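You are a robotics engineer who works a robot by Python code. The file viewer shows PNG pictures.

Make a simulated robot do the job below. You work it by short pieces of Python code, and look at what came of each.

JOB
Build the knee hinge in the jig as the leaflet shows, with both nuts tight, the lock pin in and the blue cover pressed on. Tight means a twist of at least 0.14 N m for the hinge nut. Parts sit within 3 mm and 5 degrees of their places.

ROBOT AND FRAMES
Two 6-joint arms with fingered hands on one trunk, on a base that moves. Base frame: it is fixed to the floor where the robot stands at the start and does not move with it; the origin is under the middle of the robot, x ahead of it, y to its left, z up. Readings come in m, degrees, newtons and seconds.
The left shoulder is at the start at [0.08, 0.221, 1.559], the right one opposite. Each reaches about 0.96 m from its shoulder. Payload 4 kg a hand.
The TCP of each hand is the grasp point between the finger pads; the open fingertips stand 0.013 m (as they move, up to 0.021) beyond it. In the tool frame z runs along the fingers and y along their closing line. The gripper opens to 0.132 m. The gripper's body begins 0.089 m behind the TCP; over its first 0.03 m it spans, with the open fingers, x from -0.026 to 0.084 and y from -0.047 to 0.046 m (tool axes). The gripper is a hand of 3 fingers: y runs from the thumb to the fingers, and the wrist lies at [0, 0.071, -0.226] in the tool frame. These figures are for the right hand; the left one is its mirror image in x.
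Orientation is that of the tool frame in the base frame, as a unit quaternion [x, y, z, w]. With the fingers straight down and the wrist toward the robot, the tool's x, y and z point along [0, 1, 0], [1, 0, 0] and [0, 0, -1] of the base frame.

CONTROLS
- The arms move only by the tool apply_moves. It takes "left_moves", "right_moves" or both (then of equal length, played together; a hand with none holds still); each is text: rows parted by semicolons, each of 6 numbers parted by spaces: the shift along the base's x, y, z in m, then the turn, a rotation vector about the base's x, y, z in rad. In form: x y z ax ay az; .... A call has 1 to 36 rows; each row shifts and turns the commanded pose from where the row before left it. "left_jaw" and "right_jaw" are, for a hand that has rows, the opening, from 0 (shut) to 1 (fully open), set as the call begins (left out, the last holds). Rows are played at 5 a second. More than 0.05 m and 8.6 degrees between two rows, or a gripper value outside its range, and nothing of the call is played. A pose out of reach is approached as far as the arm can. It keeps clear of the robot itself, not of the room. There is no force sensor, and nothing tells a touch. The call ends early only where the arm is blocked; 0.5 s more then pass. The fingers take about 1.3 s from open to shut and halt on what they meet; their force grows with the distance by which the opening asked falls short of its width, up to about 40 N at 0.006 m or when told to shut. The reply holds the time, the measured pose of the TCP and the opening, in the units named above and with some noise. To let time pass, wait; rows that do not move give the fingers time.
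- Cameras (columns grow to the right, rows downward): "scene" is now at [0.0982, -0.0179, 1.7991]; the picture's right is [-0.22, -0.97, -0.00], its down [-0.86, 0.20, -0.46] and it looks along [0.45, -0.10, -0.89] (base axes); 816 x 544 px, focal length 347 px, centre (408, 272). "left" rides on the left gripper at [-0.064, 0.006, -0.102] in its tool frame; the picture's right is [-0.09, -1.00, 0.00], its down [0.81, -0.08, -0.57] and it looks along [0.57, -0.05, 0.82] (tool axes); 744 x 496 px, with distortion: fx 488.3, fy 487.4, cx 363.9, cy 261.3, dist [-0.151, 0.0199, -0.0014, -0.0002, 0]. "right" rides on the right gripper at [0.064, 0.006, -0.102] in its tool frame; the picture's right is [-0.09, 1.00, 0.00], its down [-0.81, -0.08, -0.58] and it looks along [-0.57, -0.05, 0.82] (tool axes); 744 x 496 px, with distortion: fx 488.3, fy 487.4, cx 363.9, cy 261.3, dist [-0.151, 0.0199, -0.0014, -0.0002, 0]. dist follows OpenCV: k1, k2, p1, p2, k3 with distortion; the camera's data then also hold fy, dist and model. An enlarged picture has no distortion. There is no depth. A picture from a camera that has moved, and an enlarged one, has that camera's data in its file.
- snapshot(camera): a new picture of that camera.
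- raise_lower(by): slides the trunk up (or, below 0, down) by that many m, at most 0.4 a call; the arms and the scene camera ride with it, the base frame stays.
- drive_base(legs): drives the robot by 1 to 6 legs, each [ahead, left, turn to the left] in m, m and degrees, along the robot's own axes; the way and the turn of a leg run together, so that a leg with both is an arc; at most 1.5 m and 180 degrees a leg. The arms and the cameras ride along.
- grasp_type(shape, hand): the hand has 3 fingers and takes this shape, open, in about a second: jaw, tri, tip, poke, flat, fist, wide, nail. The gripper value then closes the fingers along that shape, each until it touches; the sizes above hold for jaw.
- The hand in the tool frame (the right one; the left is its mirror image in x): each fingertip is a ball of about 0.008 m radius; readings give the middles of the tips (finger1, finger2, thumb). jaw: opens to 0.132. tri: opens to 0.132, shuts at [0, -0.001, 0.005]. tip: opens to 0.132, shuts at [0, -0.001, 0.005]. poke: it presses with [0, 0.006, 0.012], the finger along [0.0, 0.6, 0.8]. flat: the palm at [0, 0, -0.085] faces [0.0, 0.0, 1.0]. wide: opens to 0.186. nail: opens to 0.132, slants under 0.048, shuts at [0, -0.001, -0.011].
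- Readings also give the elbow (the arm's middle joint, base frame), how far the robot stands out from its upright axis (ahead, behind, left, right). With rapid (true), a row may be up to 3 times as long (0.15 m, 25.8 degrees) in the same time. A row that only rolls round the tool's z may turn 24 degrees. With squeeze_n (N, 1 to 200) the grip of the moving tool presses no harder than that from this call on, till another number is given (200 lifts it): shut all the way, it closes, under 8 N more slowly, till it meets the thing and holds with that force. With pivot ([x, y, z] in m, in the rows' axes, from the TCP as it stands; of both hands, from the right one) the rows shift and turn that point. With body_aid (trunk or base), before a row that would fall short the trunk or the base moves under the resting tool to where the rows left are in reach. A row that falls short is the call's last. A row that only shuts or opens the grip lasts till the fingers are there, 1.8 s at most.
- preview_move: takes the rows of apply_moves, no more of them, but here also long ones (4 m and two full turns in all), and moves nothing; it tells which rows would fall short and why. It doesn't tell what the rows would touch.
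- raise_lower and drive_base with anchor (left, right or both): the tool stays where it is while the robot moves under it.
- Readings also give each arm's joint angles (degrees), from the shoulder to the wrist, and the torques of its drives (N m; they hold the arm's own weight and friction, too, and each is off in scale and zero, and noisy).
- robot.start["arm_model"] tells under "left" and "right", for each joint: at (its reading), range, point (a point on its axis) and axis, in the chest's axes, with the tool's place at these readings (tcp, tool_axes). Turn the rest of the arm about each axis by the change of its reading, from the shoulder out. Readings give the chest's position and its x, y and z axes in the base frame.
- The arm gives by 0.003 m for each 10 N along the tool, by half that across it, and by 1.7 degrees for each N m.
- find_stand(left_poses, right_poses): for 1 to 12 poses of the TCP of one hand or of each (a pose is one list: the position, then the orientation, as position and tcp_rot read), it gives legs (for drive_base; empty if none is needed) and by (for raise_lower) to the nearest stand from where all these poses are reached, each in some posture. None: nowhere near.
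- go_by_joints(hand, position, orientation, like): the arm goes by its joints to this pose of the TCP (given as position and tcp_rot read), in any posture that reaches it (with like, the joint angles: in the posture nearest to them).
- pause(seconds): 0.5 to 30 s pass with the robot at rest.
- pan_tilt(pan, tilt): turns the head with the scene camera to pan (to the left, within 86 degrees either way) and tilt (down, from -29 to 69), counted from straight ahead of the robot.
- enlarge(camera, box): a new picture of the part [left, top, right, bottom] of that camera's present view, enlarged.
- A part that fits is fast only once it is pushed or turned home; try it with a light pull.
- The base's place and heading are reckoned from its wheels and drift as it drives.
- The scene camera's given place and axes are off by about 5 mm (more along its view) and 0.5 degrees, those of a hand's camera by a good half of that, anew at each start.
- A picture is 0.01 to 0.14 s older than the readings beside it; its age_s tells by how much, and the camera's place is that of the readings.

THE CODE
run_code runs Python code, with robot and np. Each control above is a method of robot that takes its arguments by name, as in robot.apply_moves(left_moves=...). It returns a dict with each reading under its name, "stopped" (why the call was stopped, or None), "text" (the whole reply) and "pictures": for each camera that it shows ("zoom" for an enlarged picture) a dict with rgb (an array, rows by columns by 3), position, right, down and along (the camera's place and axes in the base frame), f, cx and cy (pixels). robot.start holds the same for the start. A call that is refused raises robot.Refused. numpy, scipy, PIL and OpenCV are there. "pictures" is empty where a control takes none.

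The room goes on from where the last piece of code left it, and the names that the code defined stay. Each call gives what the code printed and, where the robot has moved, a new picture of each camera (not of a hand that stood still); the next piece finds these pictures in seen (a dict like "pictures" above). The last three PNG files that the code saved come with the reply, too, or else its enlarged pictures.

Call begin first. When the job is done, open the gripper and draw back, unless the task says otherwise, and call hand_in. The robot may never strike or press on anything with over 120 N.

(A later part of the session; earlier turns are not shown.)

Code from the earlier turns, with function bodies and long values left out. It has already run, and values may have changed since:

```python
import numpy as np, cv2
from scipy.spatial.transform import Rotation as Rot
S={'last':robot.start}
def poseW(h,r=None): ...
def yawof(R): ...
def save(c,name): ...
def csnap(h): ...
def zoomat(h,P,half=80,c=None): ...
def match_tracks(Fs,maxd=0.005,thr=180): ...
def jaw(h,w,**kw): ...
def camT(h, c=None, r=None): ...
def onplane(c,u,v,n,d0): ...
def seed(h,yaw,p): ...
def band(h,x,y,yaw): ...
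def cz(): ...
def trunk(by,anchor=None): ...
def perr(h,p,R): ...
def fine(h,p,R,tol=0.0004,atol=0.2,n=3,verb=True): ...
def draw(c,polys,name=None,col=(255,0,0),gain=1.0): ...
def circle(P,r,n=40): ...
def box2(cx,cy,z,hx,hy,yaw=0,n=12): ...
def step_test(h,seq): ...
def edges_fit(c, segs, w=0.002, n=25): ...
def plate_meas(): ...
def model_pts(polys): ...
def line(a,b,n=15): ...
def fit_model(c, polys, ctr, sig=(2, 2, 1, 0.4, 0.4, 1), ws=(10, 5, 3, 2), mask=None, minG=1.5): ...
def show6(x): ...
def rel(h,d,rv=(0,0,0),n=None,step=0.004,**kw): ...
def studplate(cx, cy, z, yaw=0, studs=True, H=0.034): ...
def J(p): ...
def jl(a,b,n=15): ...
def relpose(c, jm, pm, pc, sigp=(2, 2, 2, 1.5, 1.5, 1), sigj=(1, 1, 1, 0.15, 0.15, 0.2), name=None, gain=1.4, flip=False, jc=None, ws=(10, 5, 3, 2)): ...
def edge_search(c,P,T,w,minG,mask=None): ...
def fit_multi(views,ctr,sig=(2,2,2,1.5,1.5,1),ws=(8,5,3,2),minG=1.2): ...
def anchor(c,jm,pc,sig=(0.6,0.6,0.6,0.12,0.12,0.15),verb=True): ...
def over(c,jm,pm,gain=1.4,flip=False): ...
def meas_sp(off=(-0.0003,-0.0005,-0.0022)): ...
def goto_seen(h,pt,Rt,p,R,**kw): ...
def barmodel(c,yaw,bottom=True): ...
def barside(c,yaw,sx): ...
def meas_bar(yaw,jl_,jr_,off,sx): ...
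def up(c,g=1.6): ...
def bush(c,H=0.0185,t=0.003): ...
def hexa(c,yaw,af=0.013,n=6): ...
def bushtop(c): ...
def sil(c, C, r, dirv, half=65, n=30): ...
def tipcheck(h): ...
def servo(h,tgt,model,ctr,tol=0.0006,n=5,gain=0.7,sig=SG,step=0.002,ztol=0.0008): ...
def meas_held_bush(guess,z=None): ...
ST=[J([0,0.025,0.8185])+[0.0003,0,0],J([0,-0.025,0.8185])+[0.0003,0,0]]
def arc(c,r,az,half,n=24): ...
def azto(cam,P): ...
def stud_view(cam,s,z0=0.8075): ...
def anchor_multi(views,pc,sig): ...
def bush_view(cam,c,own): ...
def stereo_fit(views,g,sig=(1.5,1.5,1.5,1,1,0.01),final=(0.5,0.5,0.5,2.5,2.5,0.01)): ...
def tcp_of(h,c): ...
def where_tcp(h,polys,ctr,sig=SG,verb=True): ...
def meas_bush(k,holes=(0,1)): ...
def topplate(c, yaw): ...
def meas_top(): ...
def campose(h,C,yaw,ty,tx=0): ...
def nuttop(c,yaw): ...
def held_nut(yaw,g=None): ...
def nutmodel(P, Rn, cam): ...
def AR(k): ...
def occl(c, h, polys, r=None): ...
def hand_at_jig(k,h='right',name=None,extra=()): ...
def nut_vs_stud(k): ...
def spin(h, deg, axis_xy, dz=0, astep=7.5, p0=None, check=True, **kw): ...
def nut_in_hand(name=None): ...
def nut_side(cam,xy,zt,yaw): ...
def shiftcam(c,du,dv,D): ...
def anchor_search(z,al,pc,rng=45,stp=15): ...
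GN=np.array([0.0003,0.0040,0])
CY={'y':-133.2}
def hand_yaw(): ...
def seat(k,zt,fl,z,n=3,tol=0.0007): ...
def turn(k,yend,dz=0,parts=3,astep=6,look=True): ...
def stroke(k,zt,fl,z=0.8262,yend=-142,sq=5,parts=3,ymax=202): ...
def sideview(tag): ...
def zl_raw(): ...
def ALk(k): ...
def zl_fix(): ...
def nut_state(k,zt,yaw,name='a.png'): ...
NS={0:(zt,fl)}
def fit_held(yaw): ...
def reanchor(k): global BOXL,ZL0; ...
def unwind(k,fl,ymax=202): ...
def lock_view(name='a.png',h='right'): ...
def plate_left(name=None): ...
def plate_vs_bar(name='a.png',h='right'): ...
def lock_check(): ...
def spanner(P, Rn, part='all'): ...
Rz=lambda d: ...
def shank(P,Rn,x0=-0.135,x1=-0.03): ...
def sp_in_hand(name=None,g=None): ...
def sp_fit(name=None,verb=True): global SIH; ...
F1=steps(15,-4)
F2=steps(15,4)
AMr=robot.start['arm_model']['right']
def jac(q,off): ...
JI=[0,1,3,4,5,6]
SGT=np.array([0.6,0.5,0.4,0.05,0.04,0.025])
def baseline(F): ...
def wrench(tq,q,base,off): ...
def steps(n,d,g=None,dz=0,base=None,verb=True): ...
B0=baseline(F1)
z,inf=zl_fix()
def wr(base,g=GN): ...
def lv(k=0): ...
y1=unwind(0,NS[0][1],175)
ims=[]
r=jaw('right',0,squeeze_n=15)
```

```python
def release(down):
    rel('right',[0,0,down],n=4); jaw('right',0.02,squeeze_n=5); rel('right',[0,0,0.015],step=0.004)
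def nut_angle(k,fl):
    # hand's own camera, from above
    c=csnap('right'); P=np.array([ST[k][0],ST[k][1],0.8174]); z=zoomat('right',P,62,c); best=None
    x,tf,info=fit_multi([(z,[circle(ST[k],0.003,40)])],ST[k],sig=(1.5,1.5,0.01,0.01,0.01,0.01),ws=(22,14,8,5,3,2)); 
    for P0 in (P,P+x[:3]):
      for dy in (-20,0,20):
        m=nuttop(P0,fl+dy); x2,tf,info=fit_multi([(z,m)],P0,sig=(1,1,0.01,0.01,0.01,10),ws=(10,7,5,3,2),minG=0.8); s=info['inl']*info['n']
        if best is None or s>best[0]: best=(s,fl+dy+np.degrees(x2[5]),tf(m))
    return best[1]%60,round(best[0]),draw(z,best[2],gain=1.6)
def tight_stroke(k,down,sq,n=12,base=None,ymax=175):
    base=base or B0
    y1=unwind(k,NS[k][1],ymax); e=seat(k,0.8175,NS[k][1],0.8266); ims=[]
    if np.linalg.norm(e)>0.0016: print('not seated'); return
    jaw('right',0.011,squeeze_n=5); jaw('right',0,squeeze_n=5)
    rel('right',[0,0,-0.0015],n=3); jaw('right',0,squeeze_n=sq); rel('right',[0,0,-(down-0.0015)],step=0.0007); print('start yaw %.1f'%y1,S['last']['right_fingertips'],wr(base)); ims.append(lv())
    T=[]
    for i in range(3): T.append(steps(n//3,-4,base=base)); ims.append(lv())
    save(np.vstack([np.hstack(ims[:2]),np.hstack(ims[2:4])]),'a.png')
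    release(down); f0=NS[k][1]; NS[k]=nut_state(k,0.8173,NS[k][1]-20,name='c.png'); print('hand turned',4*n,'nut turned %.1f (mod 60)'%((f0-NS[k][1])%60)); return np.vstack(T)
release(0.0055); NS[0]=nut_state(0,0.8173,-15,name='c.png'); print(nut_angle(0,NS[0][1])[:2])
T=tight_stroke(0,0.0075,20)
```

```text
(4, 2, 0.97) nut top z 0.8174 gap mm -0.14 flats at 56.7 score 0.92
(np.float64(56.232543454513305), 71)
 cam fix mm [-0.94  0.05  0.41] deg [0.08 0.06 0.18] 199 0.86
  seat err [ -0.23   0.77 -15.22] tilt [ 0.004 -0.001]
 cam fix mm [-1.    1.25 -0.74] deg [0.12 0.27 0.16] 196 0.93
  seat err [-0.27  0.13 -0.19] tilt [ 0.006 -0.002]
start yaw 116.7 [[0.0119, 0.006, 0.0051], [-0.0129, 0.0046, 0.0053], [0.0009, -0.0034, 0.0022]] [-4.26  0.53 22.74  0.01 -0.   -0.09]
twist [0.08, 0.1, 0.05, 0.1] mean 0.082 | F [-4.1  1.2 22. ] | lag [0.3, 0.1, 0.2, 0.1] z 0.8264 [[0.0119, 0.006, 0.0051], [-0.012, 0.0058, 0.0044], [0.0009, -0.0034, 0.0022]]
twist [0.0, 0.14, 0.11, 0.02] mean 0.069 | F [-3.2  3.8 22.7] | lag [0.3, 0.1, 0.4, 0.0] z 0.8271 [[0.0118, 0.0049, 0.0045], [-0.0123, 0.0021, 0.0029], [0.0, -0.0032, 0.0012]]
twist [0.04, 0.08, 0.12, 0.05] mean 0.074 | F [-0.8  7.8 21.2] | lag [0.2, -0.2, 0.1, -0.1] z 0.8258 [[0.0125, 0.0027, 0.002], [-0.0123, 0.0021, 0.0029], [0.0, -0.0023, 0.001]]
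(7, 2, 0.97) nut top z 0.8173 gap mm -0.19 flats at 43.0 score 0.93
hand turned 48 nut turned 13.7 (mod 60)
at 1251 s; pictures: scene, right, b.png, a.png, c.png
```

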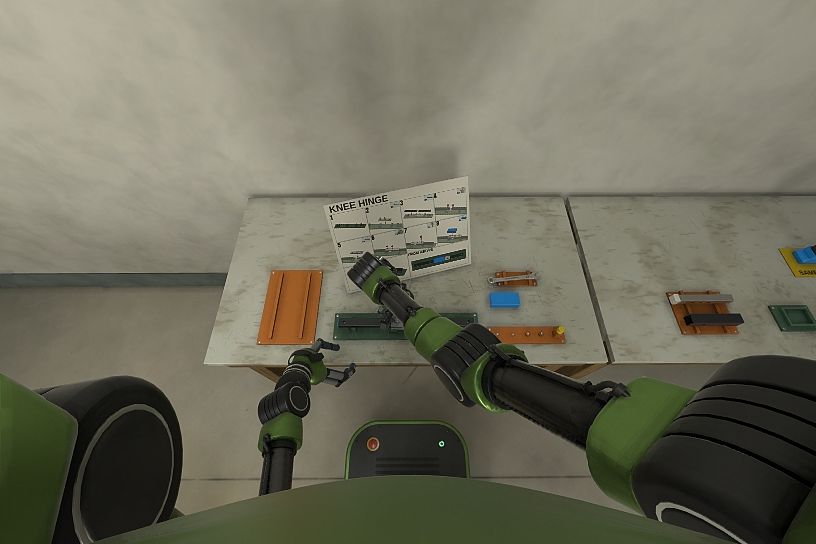

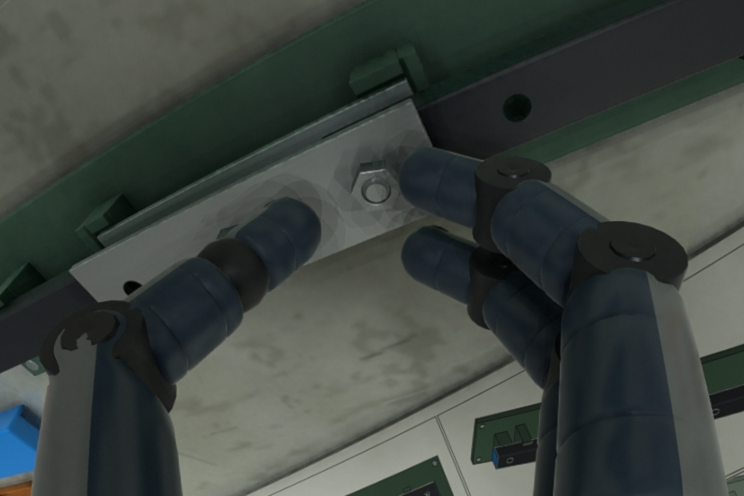

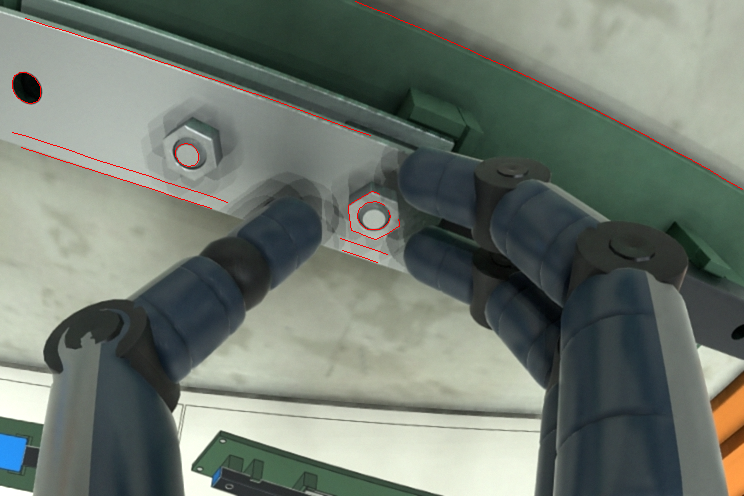

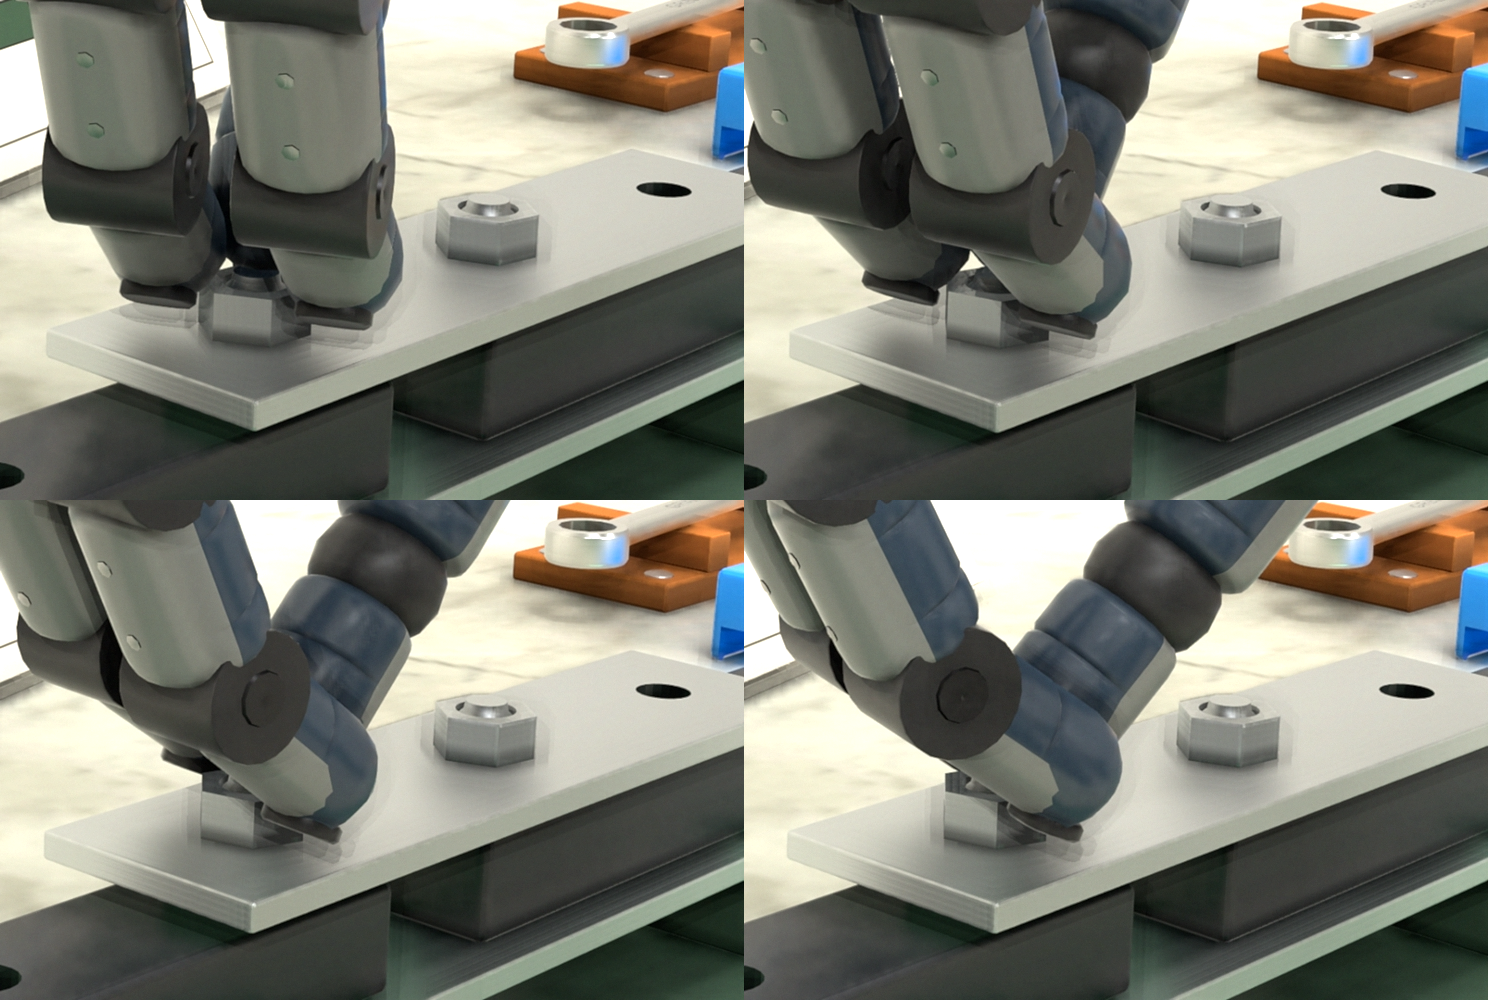

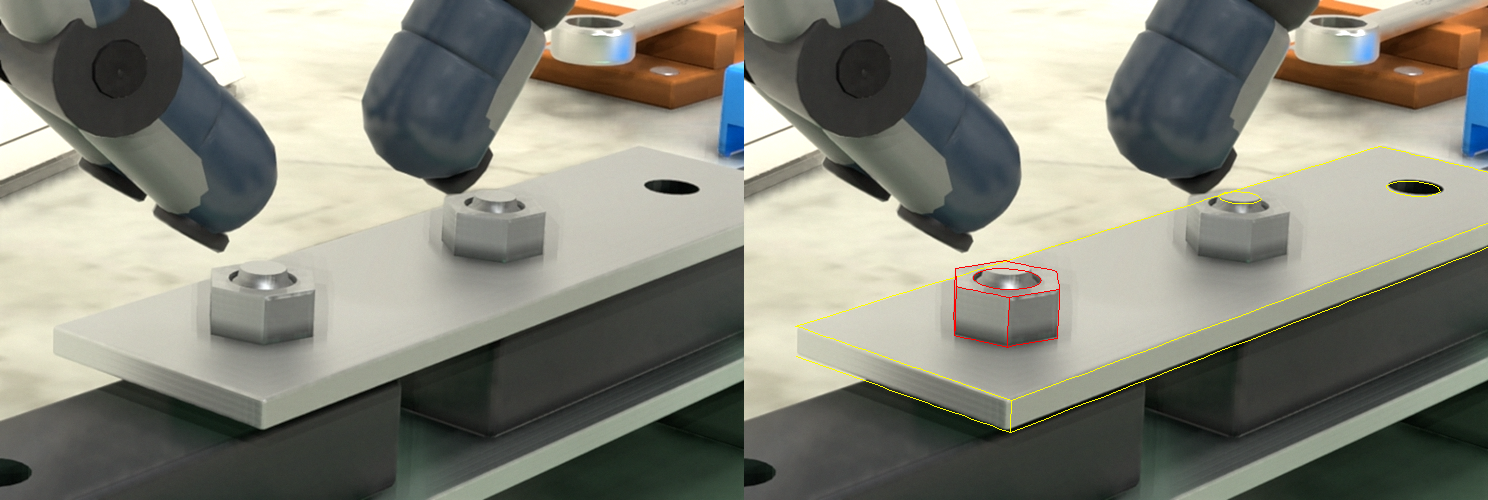

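```python
p,R=tcp_of('right',csnap('right')); spin('right',190-hand_yaw(),p[:2],p0=p,astep=8.4); CY['y']=190
F0=steps(27,-5); B0=baseline(F0); print((F0[:,JI]-np.array([B0(y) for y in F0[:,7]])).std(0).round(3))
def tight_stroke(k,down,sq,w=0.001,n=12,base=None,ymax=188):
    base=base or B0
    y1=unwind(k,NS[k][1],ymax); e=seat(k,0.8175,NS[k][1],0.8266); ims=[]
    if np.linalg.norm(e)>0.0016: print('not seated'); return
    jaw('right',0.011,squeeze_n=sq); r=jaw('right',w,squeeze_n=sq); print('closed',r['right_width'],r['right_fingertips'],wr(base),poseW('right')[0][2].round(4))
    nn=int(np.ceil(down/0.0025))
    for i in range(nn):
        r=rel('right',[0,0,-down/nn],n=3); print(' down',r['right_width'],r['right_fingertips'],wr(base),poseW('right')[0][2].round(4))
    print('start yaw %.1f'%y1); ims.append(lv()); T=[]
    for i in range(3): T.append(steps(n//3,-4,base=base)); ims.append(lv())
    save(np.vstack([np.hstack(ims[:2]),np.hstack(ims[2:4])]),'a.png')
    release(down); f0=NS[k][1]; NS[k]=nut_state(k,0.8173,NS[k][1]-20,name='c.png'); print('hand turned',4*n,'nut turned %.1f (mod 60)'%((f0-NS[k][1])%60)); plate_left(); return np.vstack(T)
T=tight_stroke(0,0.006,30,0.0006)
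```

```text
[0.411 0.403 0.26  0.052 0.044 0.02 ]
 cam fix mm [ 1.28  1.02 -1.22] deg [ 0.02 -0.05  0.02] 230 0.88
  seat err [  4.7    5.32 -16.18] tilt [ 0.003 -0.   ]
 cam fix mm [-0.04  0.98 -0.25] deg [ 0.16 -0.02 -0.08] 229 0.86
  seat err [ 0.4  -0.43  0.27] tilt [ 0.004 -0.   ]
closed 0.0032 [[0.0117, 0.0079, 0.0062], [-0.0129, 0.0072, 0.0061], [0.0005, -0.0142, 0.0036]] [ 0.28 -2.78  1.44 -0.   -0.   -0.05] 0.8255
 down 0.0014 [[0.0126, 0.0051, 0.0033], [-0.0114, 0.0035, 0.0046], [0.0, -0.0047, 0.0009]] [-1.34 -1.15  6.12 -0.01 -0.01 -0.1 ] 0.8253
 down 0.002 [[0.0126, 0.0051, 0.0033], [-0.0114, 0.0035, 0.0046], [0.0, -0.0047, 0.0009]] [-1.18 -2.84 10.88 -0.01 -0.01 -0.11] 0.8251
 down 0.0022 [[0.0126, 0.0051, 0.0033], [-0.0114, 0.0035, 0.0046], [0.0, -0.0047, 0.0009]] [-2.21 -3.5  15.98 -0.01  0.   -0.06] 0.825
start yaw 163.0
twist [0.17, 0.14, 0.15, 0.14] mean 0.150 | F [-2.7 -3.  16.6] | lag [0.6, 0.6, 0.7, 0.5] z 0.8251 [[0.0126, 0.0051, 0.0033], [-0.0124, 0.0049, 0.0034], [0.0, -0.0047, 0.0009]]
twist [0.15, 0.16, 0.12, 0.14] mean 0.140 | F [-2.  -1.6 16.3] | lag [0.6, 0.7, 0.5, 0.6] z 0.8252 [[0.0126, 0.0044, 0.0036], [-0.0116, 0.0058, 0.0054], [0.0, -0.0047, 0.0009]]
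twist [-0.05, -0.02, -0.01, -0.0] mean -0.018 | F [-0.7  7.7 10.7] | lag [0.0, 0.2, 0.1, -0.0] z 0.8229 [[0.0117, -0.0005, 0.0013], [-0.0112, -0.0015, 0.002], [0.0002, -0.0025, -0.002]]
(6, 1, 0.94) nut top z 0.8172 gap mm -0.30 flats at 24.3 score 0.94
hand turned 48 nut turned 18.6 (mod 60)
(7, 1, 0.94) lock hole dx -0.33 0.79 left end [0.08 0.59] 0.86
at 1306 s; pictures: scene, right, b.png, a.png, c.png
```

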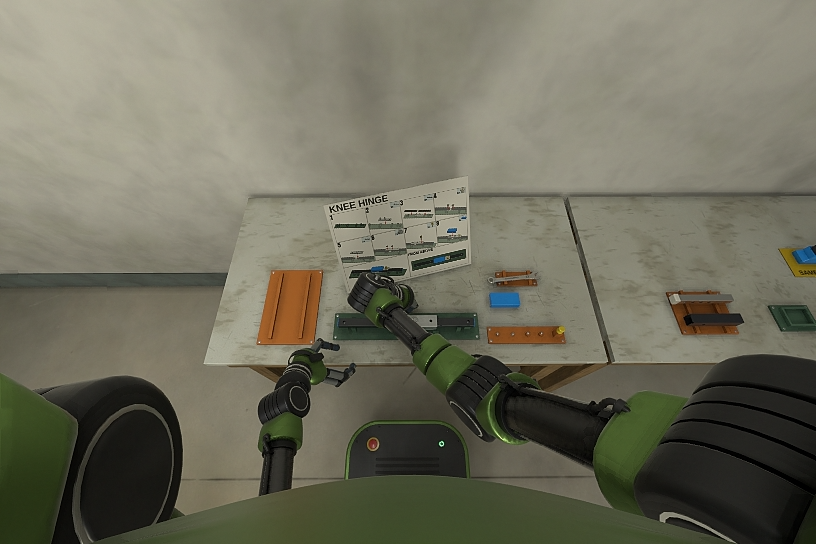

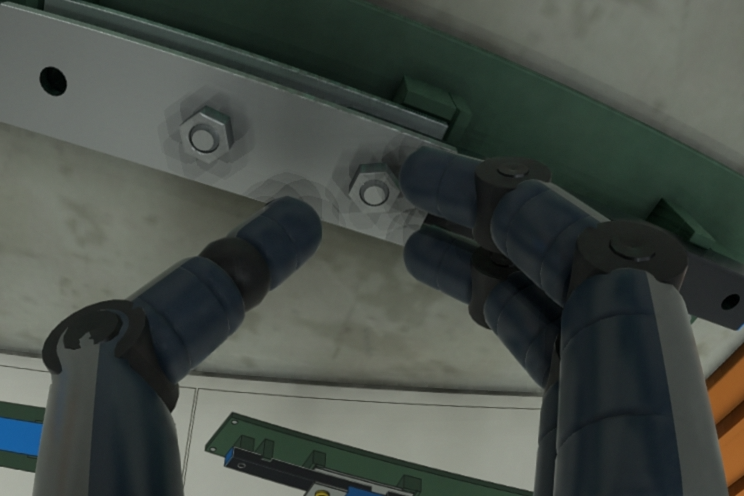

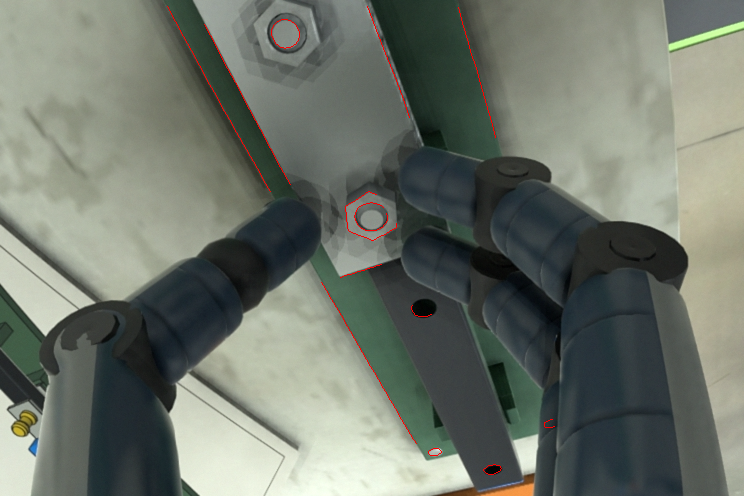

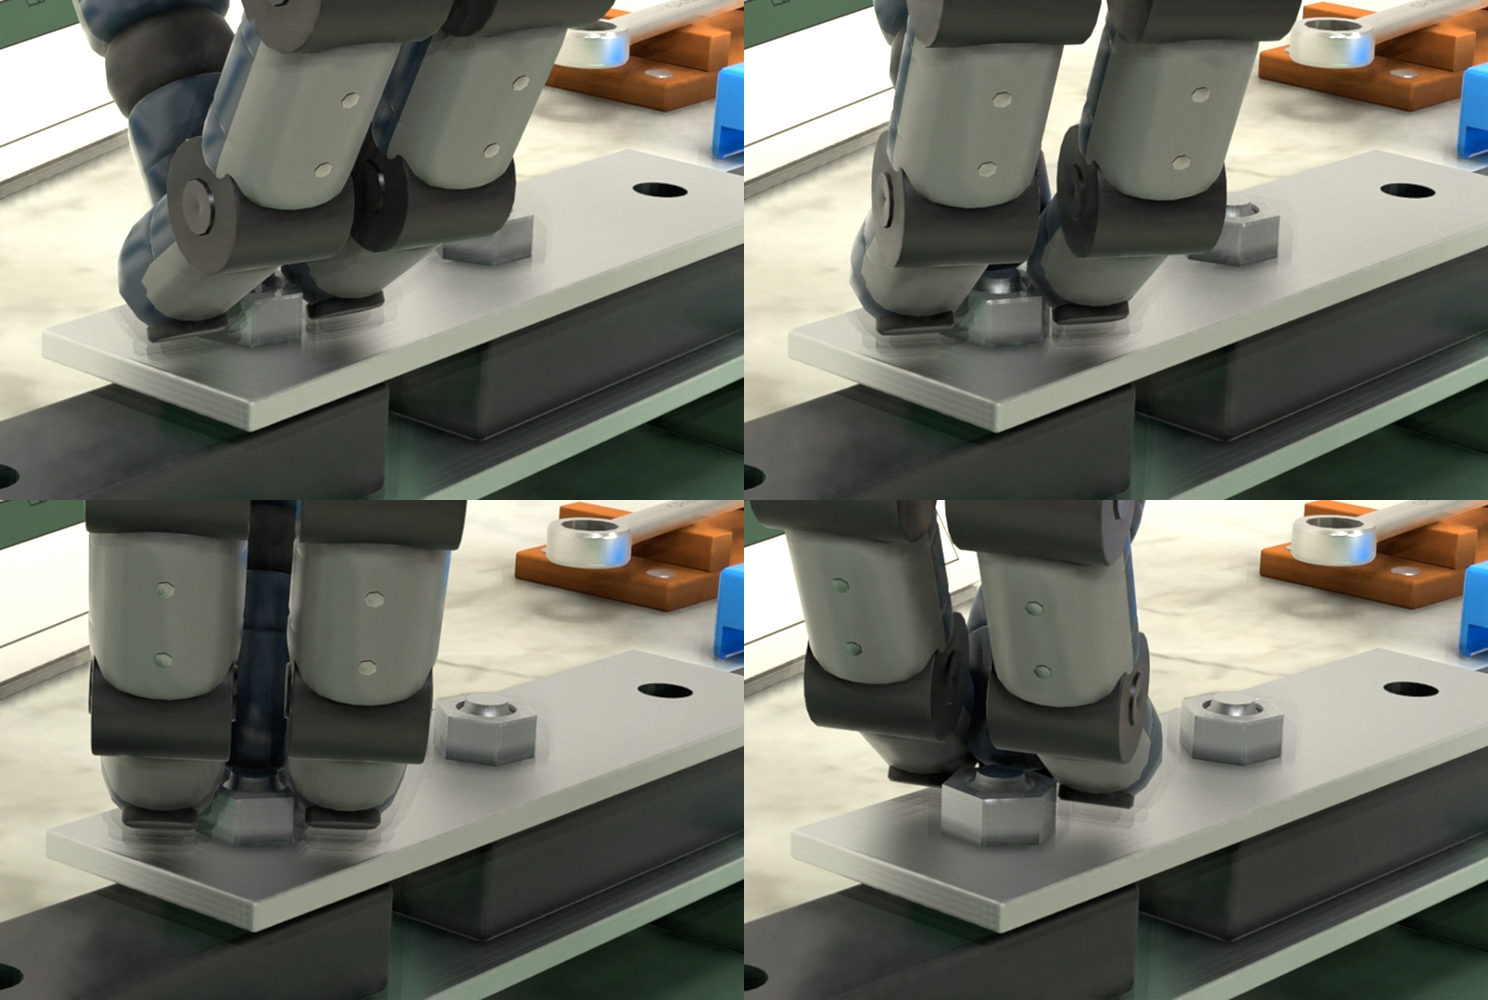

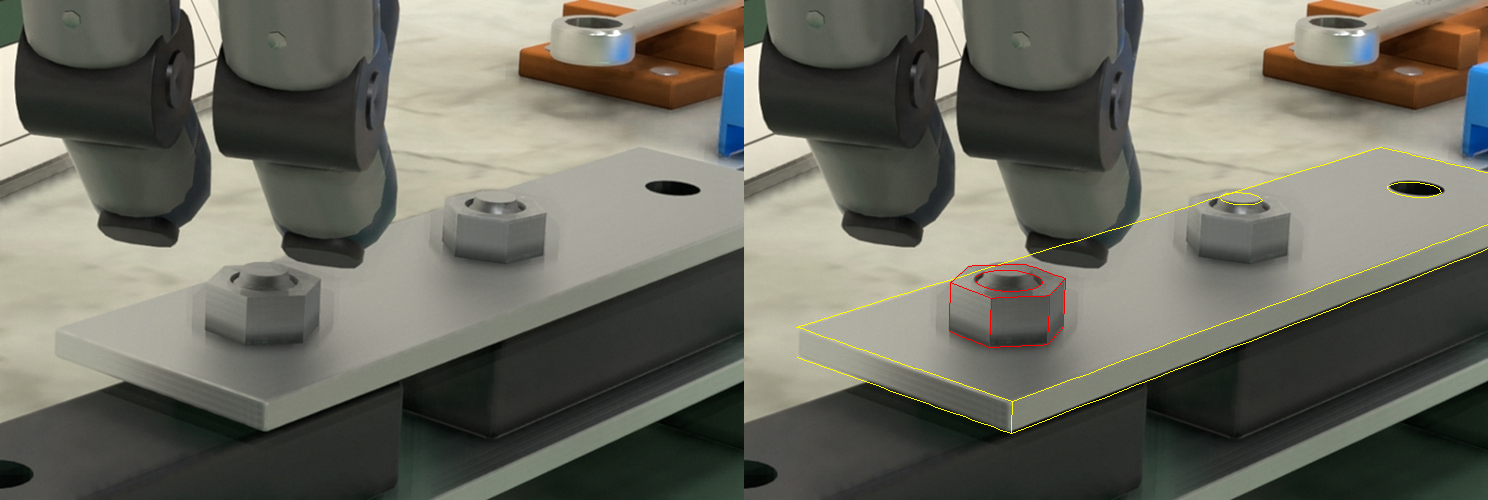

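```python
def seat2(k,fl,z,g,n=3,tol=0.0006):
    ex=nuttop([ST[k][0],ST[k][1],0.8173],fl)
    for i in range(n+2):
        p,R,c=hand_at_jig(k,extra=ex); 
        zz=zoomat('right',ST[k],62); 
        tgt=np.array([ST[k][0],ST[k][1],z])-R@g*[1,1,0]; e=tgt-p; print('  seat err',(e*1000).round(2),'tilt',R[:2,2].round(3),'yaw %.1f'%yawof(R))
        if i>0 and np.linalg.norm(e[:2])<tol and abs(e[2])<0.0007 or i==n+1: break
        if i==0: rel('right',e,step=0.002)
        else: rel('right',e*0.7,n=3)
    draw(c,ex,'b.png',gain=1.6)
    return e
def fork_stroke(k,down,n=9,ymax=190,gy=0.017,base=None):
    base=base or B0; g=np.array([0.0,gy,0]); fl=NS[k][1]
    y1=unwind(k,fl+30,ymax)
    if not S['ok']: return
    e=seat2(k,fl,0.8325,g); ims=[]
    if np.linalg.norm(e)>0.0013: print('not seated'); return
    rel('right',[0,0,-0.004],n=4); nn=int(np.ceil(down/0.0025))
    for i in range(nn):
        r=rel('right',[0,0,-down/nn],n=3); print(' down',r['right_width'],r['right_fingertips'],wr(base,g),poseW('right')[0][2].round(4))
    print('start yaw %.1f'%y1); ims.append(lv()); T=[]
    for i in range(3): T.append(steps(n//3,-4,g=g,base=base)); ims.append(lv())
    save(np.vstack([np.hstack(ims[:2]),np.hstack(ims[2:4])]),'a.png')
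    rel('right',[0,0,down],n=5); rel('right',[0,0,0.013],step=0.004); f0=NS[k][1]; NS[k]=nut_state(k,0.8172,NS[k][1]-20,name='c.png'); print('hand turned',4*n,'nut turned %.1f (mod 60)'%((f0-NS[k][1])%60)); plate_left(); return np.vstack(T)
print(S['last']['right_fingertips'])
T=fork_stroke(0,0.009)
```

```text
[[0.0116, 0.0184, 0.0059], [-0.0125, 0.0181, 0.0057], [0.0002, -0.0193, 0.0041]]
 cam fix mm [-0.41  0.76 -1.08] deg [ 0.01 -0.07 -0.03] 217 0.88
  seat err [12.17 -1.92 -7.65] tilt [-0.003  0.001] yaw 174.0
 cam fix mm [ 0.49  0.97 -0.91] deg [-0.23 -0.18 -0.09] 161 0.87
  seat err [ 1.21  0.6  -0.08] tilt [-0.005  0.004] yaw 173.9
 cam fix mm [ 0.17  1.82 -0.01] deg [-0.14 -0.16 -0.  ] 155 0.83
  seat err [-0.07  0.42 -0.07] tilt [-0.004  0.002] yaw 173.9
 down 0.0204 [[0.0116, 0.0184, 0.0059], [-0.0124, 0.0179, 0.0053], [0.0002, -0.0193, 0.0041]] [-1.16  0.46  3.53 -0.01 -0.   -0.04] 0.8279
 down 0.0201 [[0.0113, 0.0163, 0.0045], [-0.0122, 0.017, 0.0062], [0.0002, -0.0193, 0.0041]] [-2.1  -0.19  9.63 -0.01  0.   -0.12] 0.8278
 down 0.0201 [[0.0113, 0.0185, 0.0051], [-0.0115, 0.0178, 0.0048], [0.0002, -0.0193, 0.0041]] [-1.87 -1.77 16.9  -0.02 -0.   -0.16] 0.8284
 down 0.0198 [[0.0113, 0.0185, 0.0051], [-0.0121, 0.0181, 0.0048], [0.0002, -0.0193, 0.0041]] [-3.51 -2.93 24.57 -0.01 -0.01 -0.15] 0.8283
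start yaw 174.3
twist [-0.12, -0.02, -0.01] mean -0.049 | F [-4.2 -1.7 22.4] | lag [0.1, -0.0, -0.0] z 0.8272 [[0.0124, 0.017, 0.0041], [-0.0117, 0.0186, 0.0054], [0.0002, -0.0193, 0.0041]]
twist [0.03, -0.04, -0.04] mean -0.017 | F [-5.2 -1.2 22.2] | lag [-0.0, 0.2, -0.0] z 0.8265 [[0.0119, 0.0163, 0.0059], [-0.0128, 0.021, 0.0062], [0.0002, -0.0193, 0.0041]]
twist [0.06, -0.07, -0.1] mean -0.037 | F [-1.5 -0.1 14. ] | lag [0.3, 0.2, 0.1] z 0.8241 [[0.0125, 0.0046, -0.0004], [-0.0115, 0.0279, 0.007], [0.0002, -0.0193, 0.0041]]
(5, 3, 0.97) nut top z 0.8172 gap mm -0.31 flats at 27.6 score 0.95
hand turned 36 nut turned 56.7 (mod 60)
(5, 3, 0.97) lock hole dx -0.83 1.0 left end [0.82 0.51] 0.84
at 1331 s; pictures: scene, right, b.png, a.png, c.png
```

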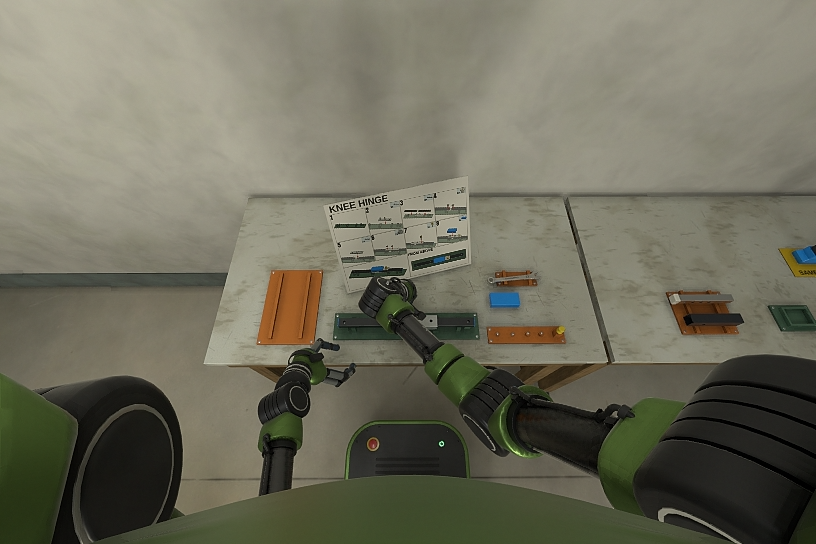

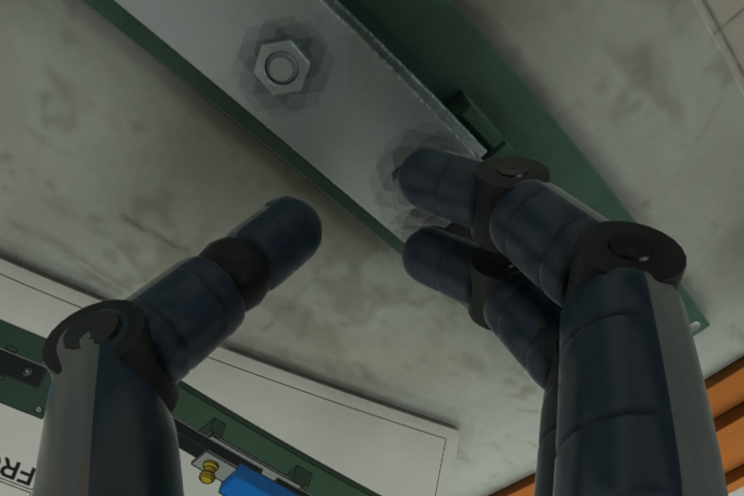

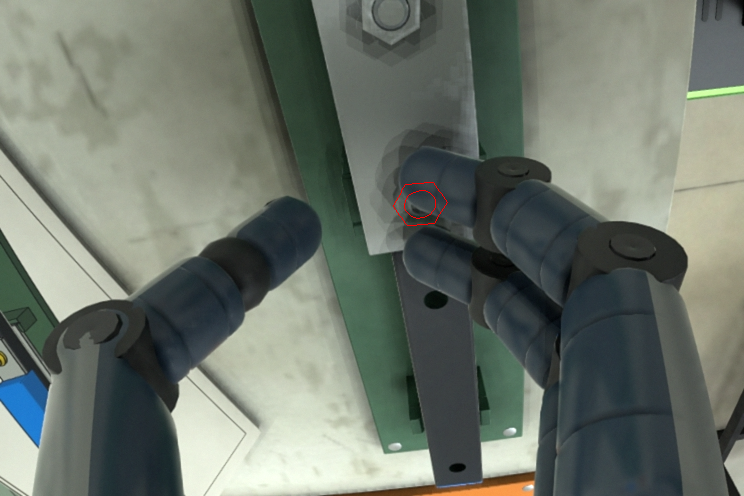

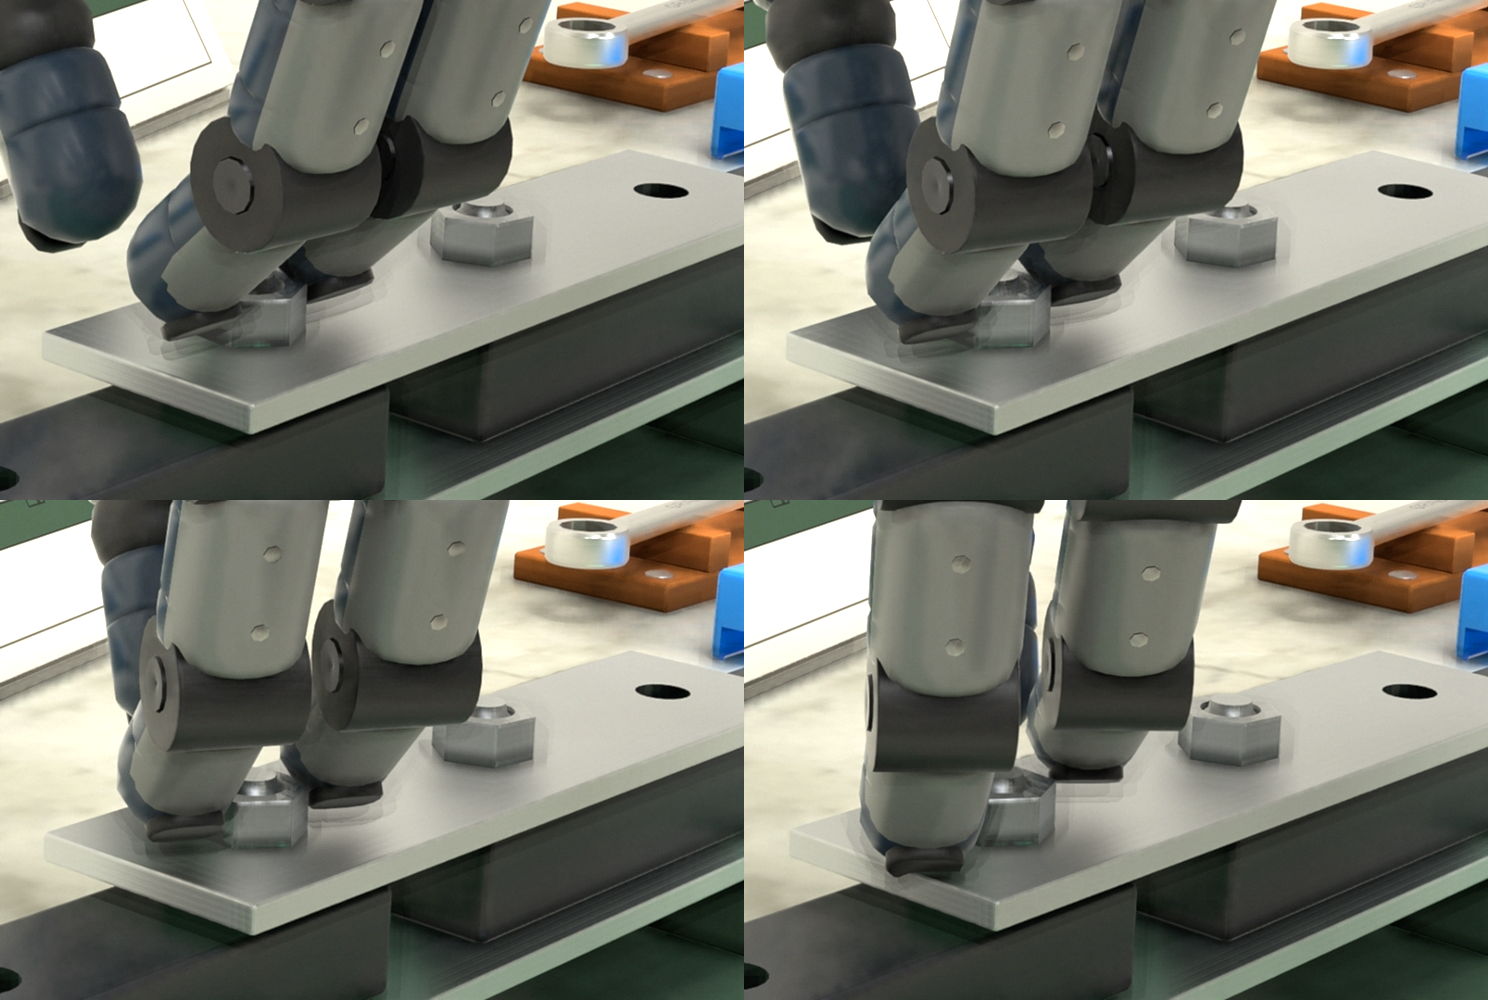

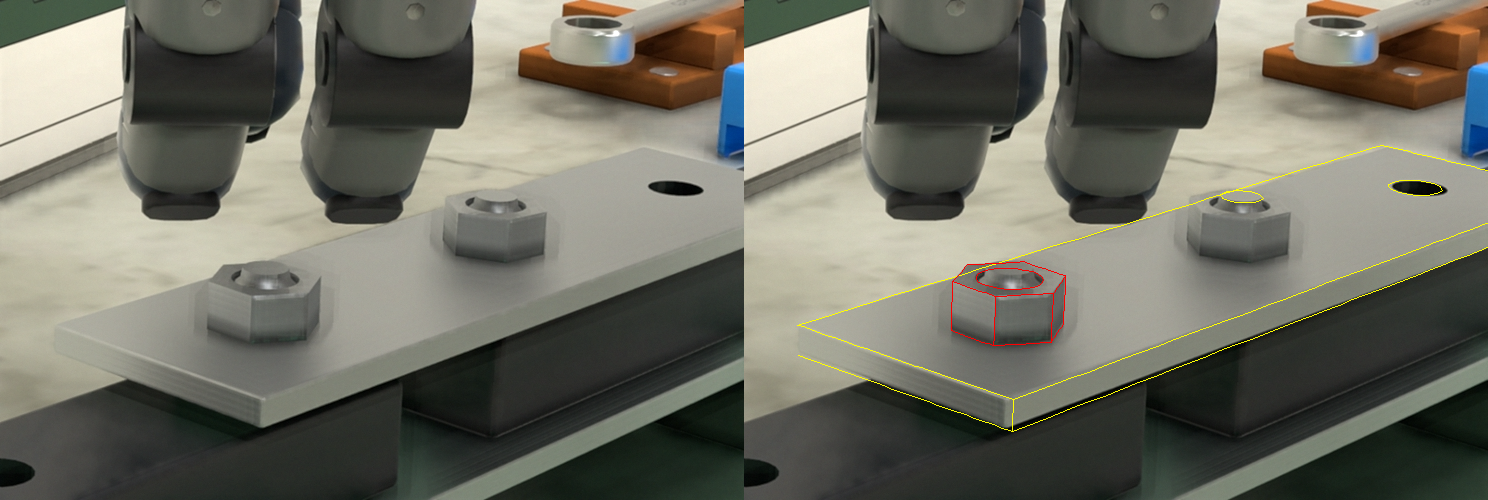

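```python
T=tight_stroke(0,0.0105,40,0.0006,n=9,ymax=178)
```

```text
cam fix mm [ 0.2   0.39 -0.42] deg [-0.02  0.12  0.02] 137 0.83
  seat err [ -9.85   7.78 -13.78] tilt [0.006 0.001]
 cam fix mm [ 1.09  0.35 -0.29] deg [ 0.12 -0.09  0.04] 181 0.87
  seat err [ 0.06 -0.03 -0.43] tilt [ 0.005 -0.003]
closed 0.0 [[0.0117, 0.0053, 0.0053], [-0.0114, 0.0064, 0.0053], [0.0007, -0.0043, 0.0028]] [-0.56 -0.91  4.41 -0.   -0.   -0.05] 0.8278
 down 0.0 [[0.0117, 0.0053, 0.0053], [-0.0114, 0.0064, 0.0053], [-0.0007, -0.0041, 0.0021]] [-1.11 -1.42  9.73  0.   -0.   -0.06] 0.8277
 down 0.0 [[0.0117, 0.0053, 0.0053], [-0.0114, 0.0064, 0.0053], [-0.0007, -0.0041, 0.0021]] [-1.64 -0.65 13.53  0.   -0.   -0.06] 0.8274
 down 0.0 [[0.0117, 0.0053, 0.0053], [-0.0114, 0.0064, 0.0053], [-0.0007, -0.0041, 0.0021]] [-3.37 -2.41 16.13 -0.01  0.   -0.13] 0.8274
 down 0.0 [[0.0117, 0.0053, 0.0053], [-0.0114, 0.0064, 0.0053], [-0.0007, -0.0041, 0.0021]] [-4.13 -2.34 22.16  0.    0.   -0.07] 0.8273
 down 0.0 [[0.0117, 0.0053, 0.0053], [-0.0114, 0.0064, 0.0053], [-0.0007, -0.0041, 0.0021]] [-6.28 -3.02 29.01  0.01 -0.01 -0.13] 0.8263
start yaw 147.6
twist [0.19, 0.14, 0.14] mean 0.160 | F [-5.9 -1.3 28.6] | lag [0.5, 0.6, 0.6] z 0.8263 [[0.0117, 0.0053, 0.0053], [-0.0114, 0.0064, 0.0053], [-0.0007, -0.0041, 0.0021]]
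twist [0.18, 0.15, 0.13] mean 0.155 | F [-5.6  0.9 27.7] | lag [0.9, 0.8, 0.8] z 0.8274 [[0.0122, 0.0042, 0.0049], [-0.0123, 0.0069, 0.0051], [-0.0007, -0.0041, 0.0021]]
twist [-0.14, -0.03, -0.02] mean -0.065 | F [-1.  16.9 16.2] | lag [0.3, -0.2, -0.1] z 0.8234 [[0.0117, -0.0085, -0.0019], [-0.0127, -0.0081, -0.0021], [0.0, 0.0029, -0.0031]]
(5, -1, 0.97) nut top z 0.8172 gap mm -0.28 flats at 18.8 score 0.96
hand turned 36 nut turned 8.8 (mod 60)
(5, -1, 0.97) lock hole dx -0.96 0.87 left end [0.75 0.56] 0.84
at 1356 s; pictures: scene, right, b.png, a.png, c.png
```

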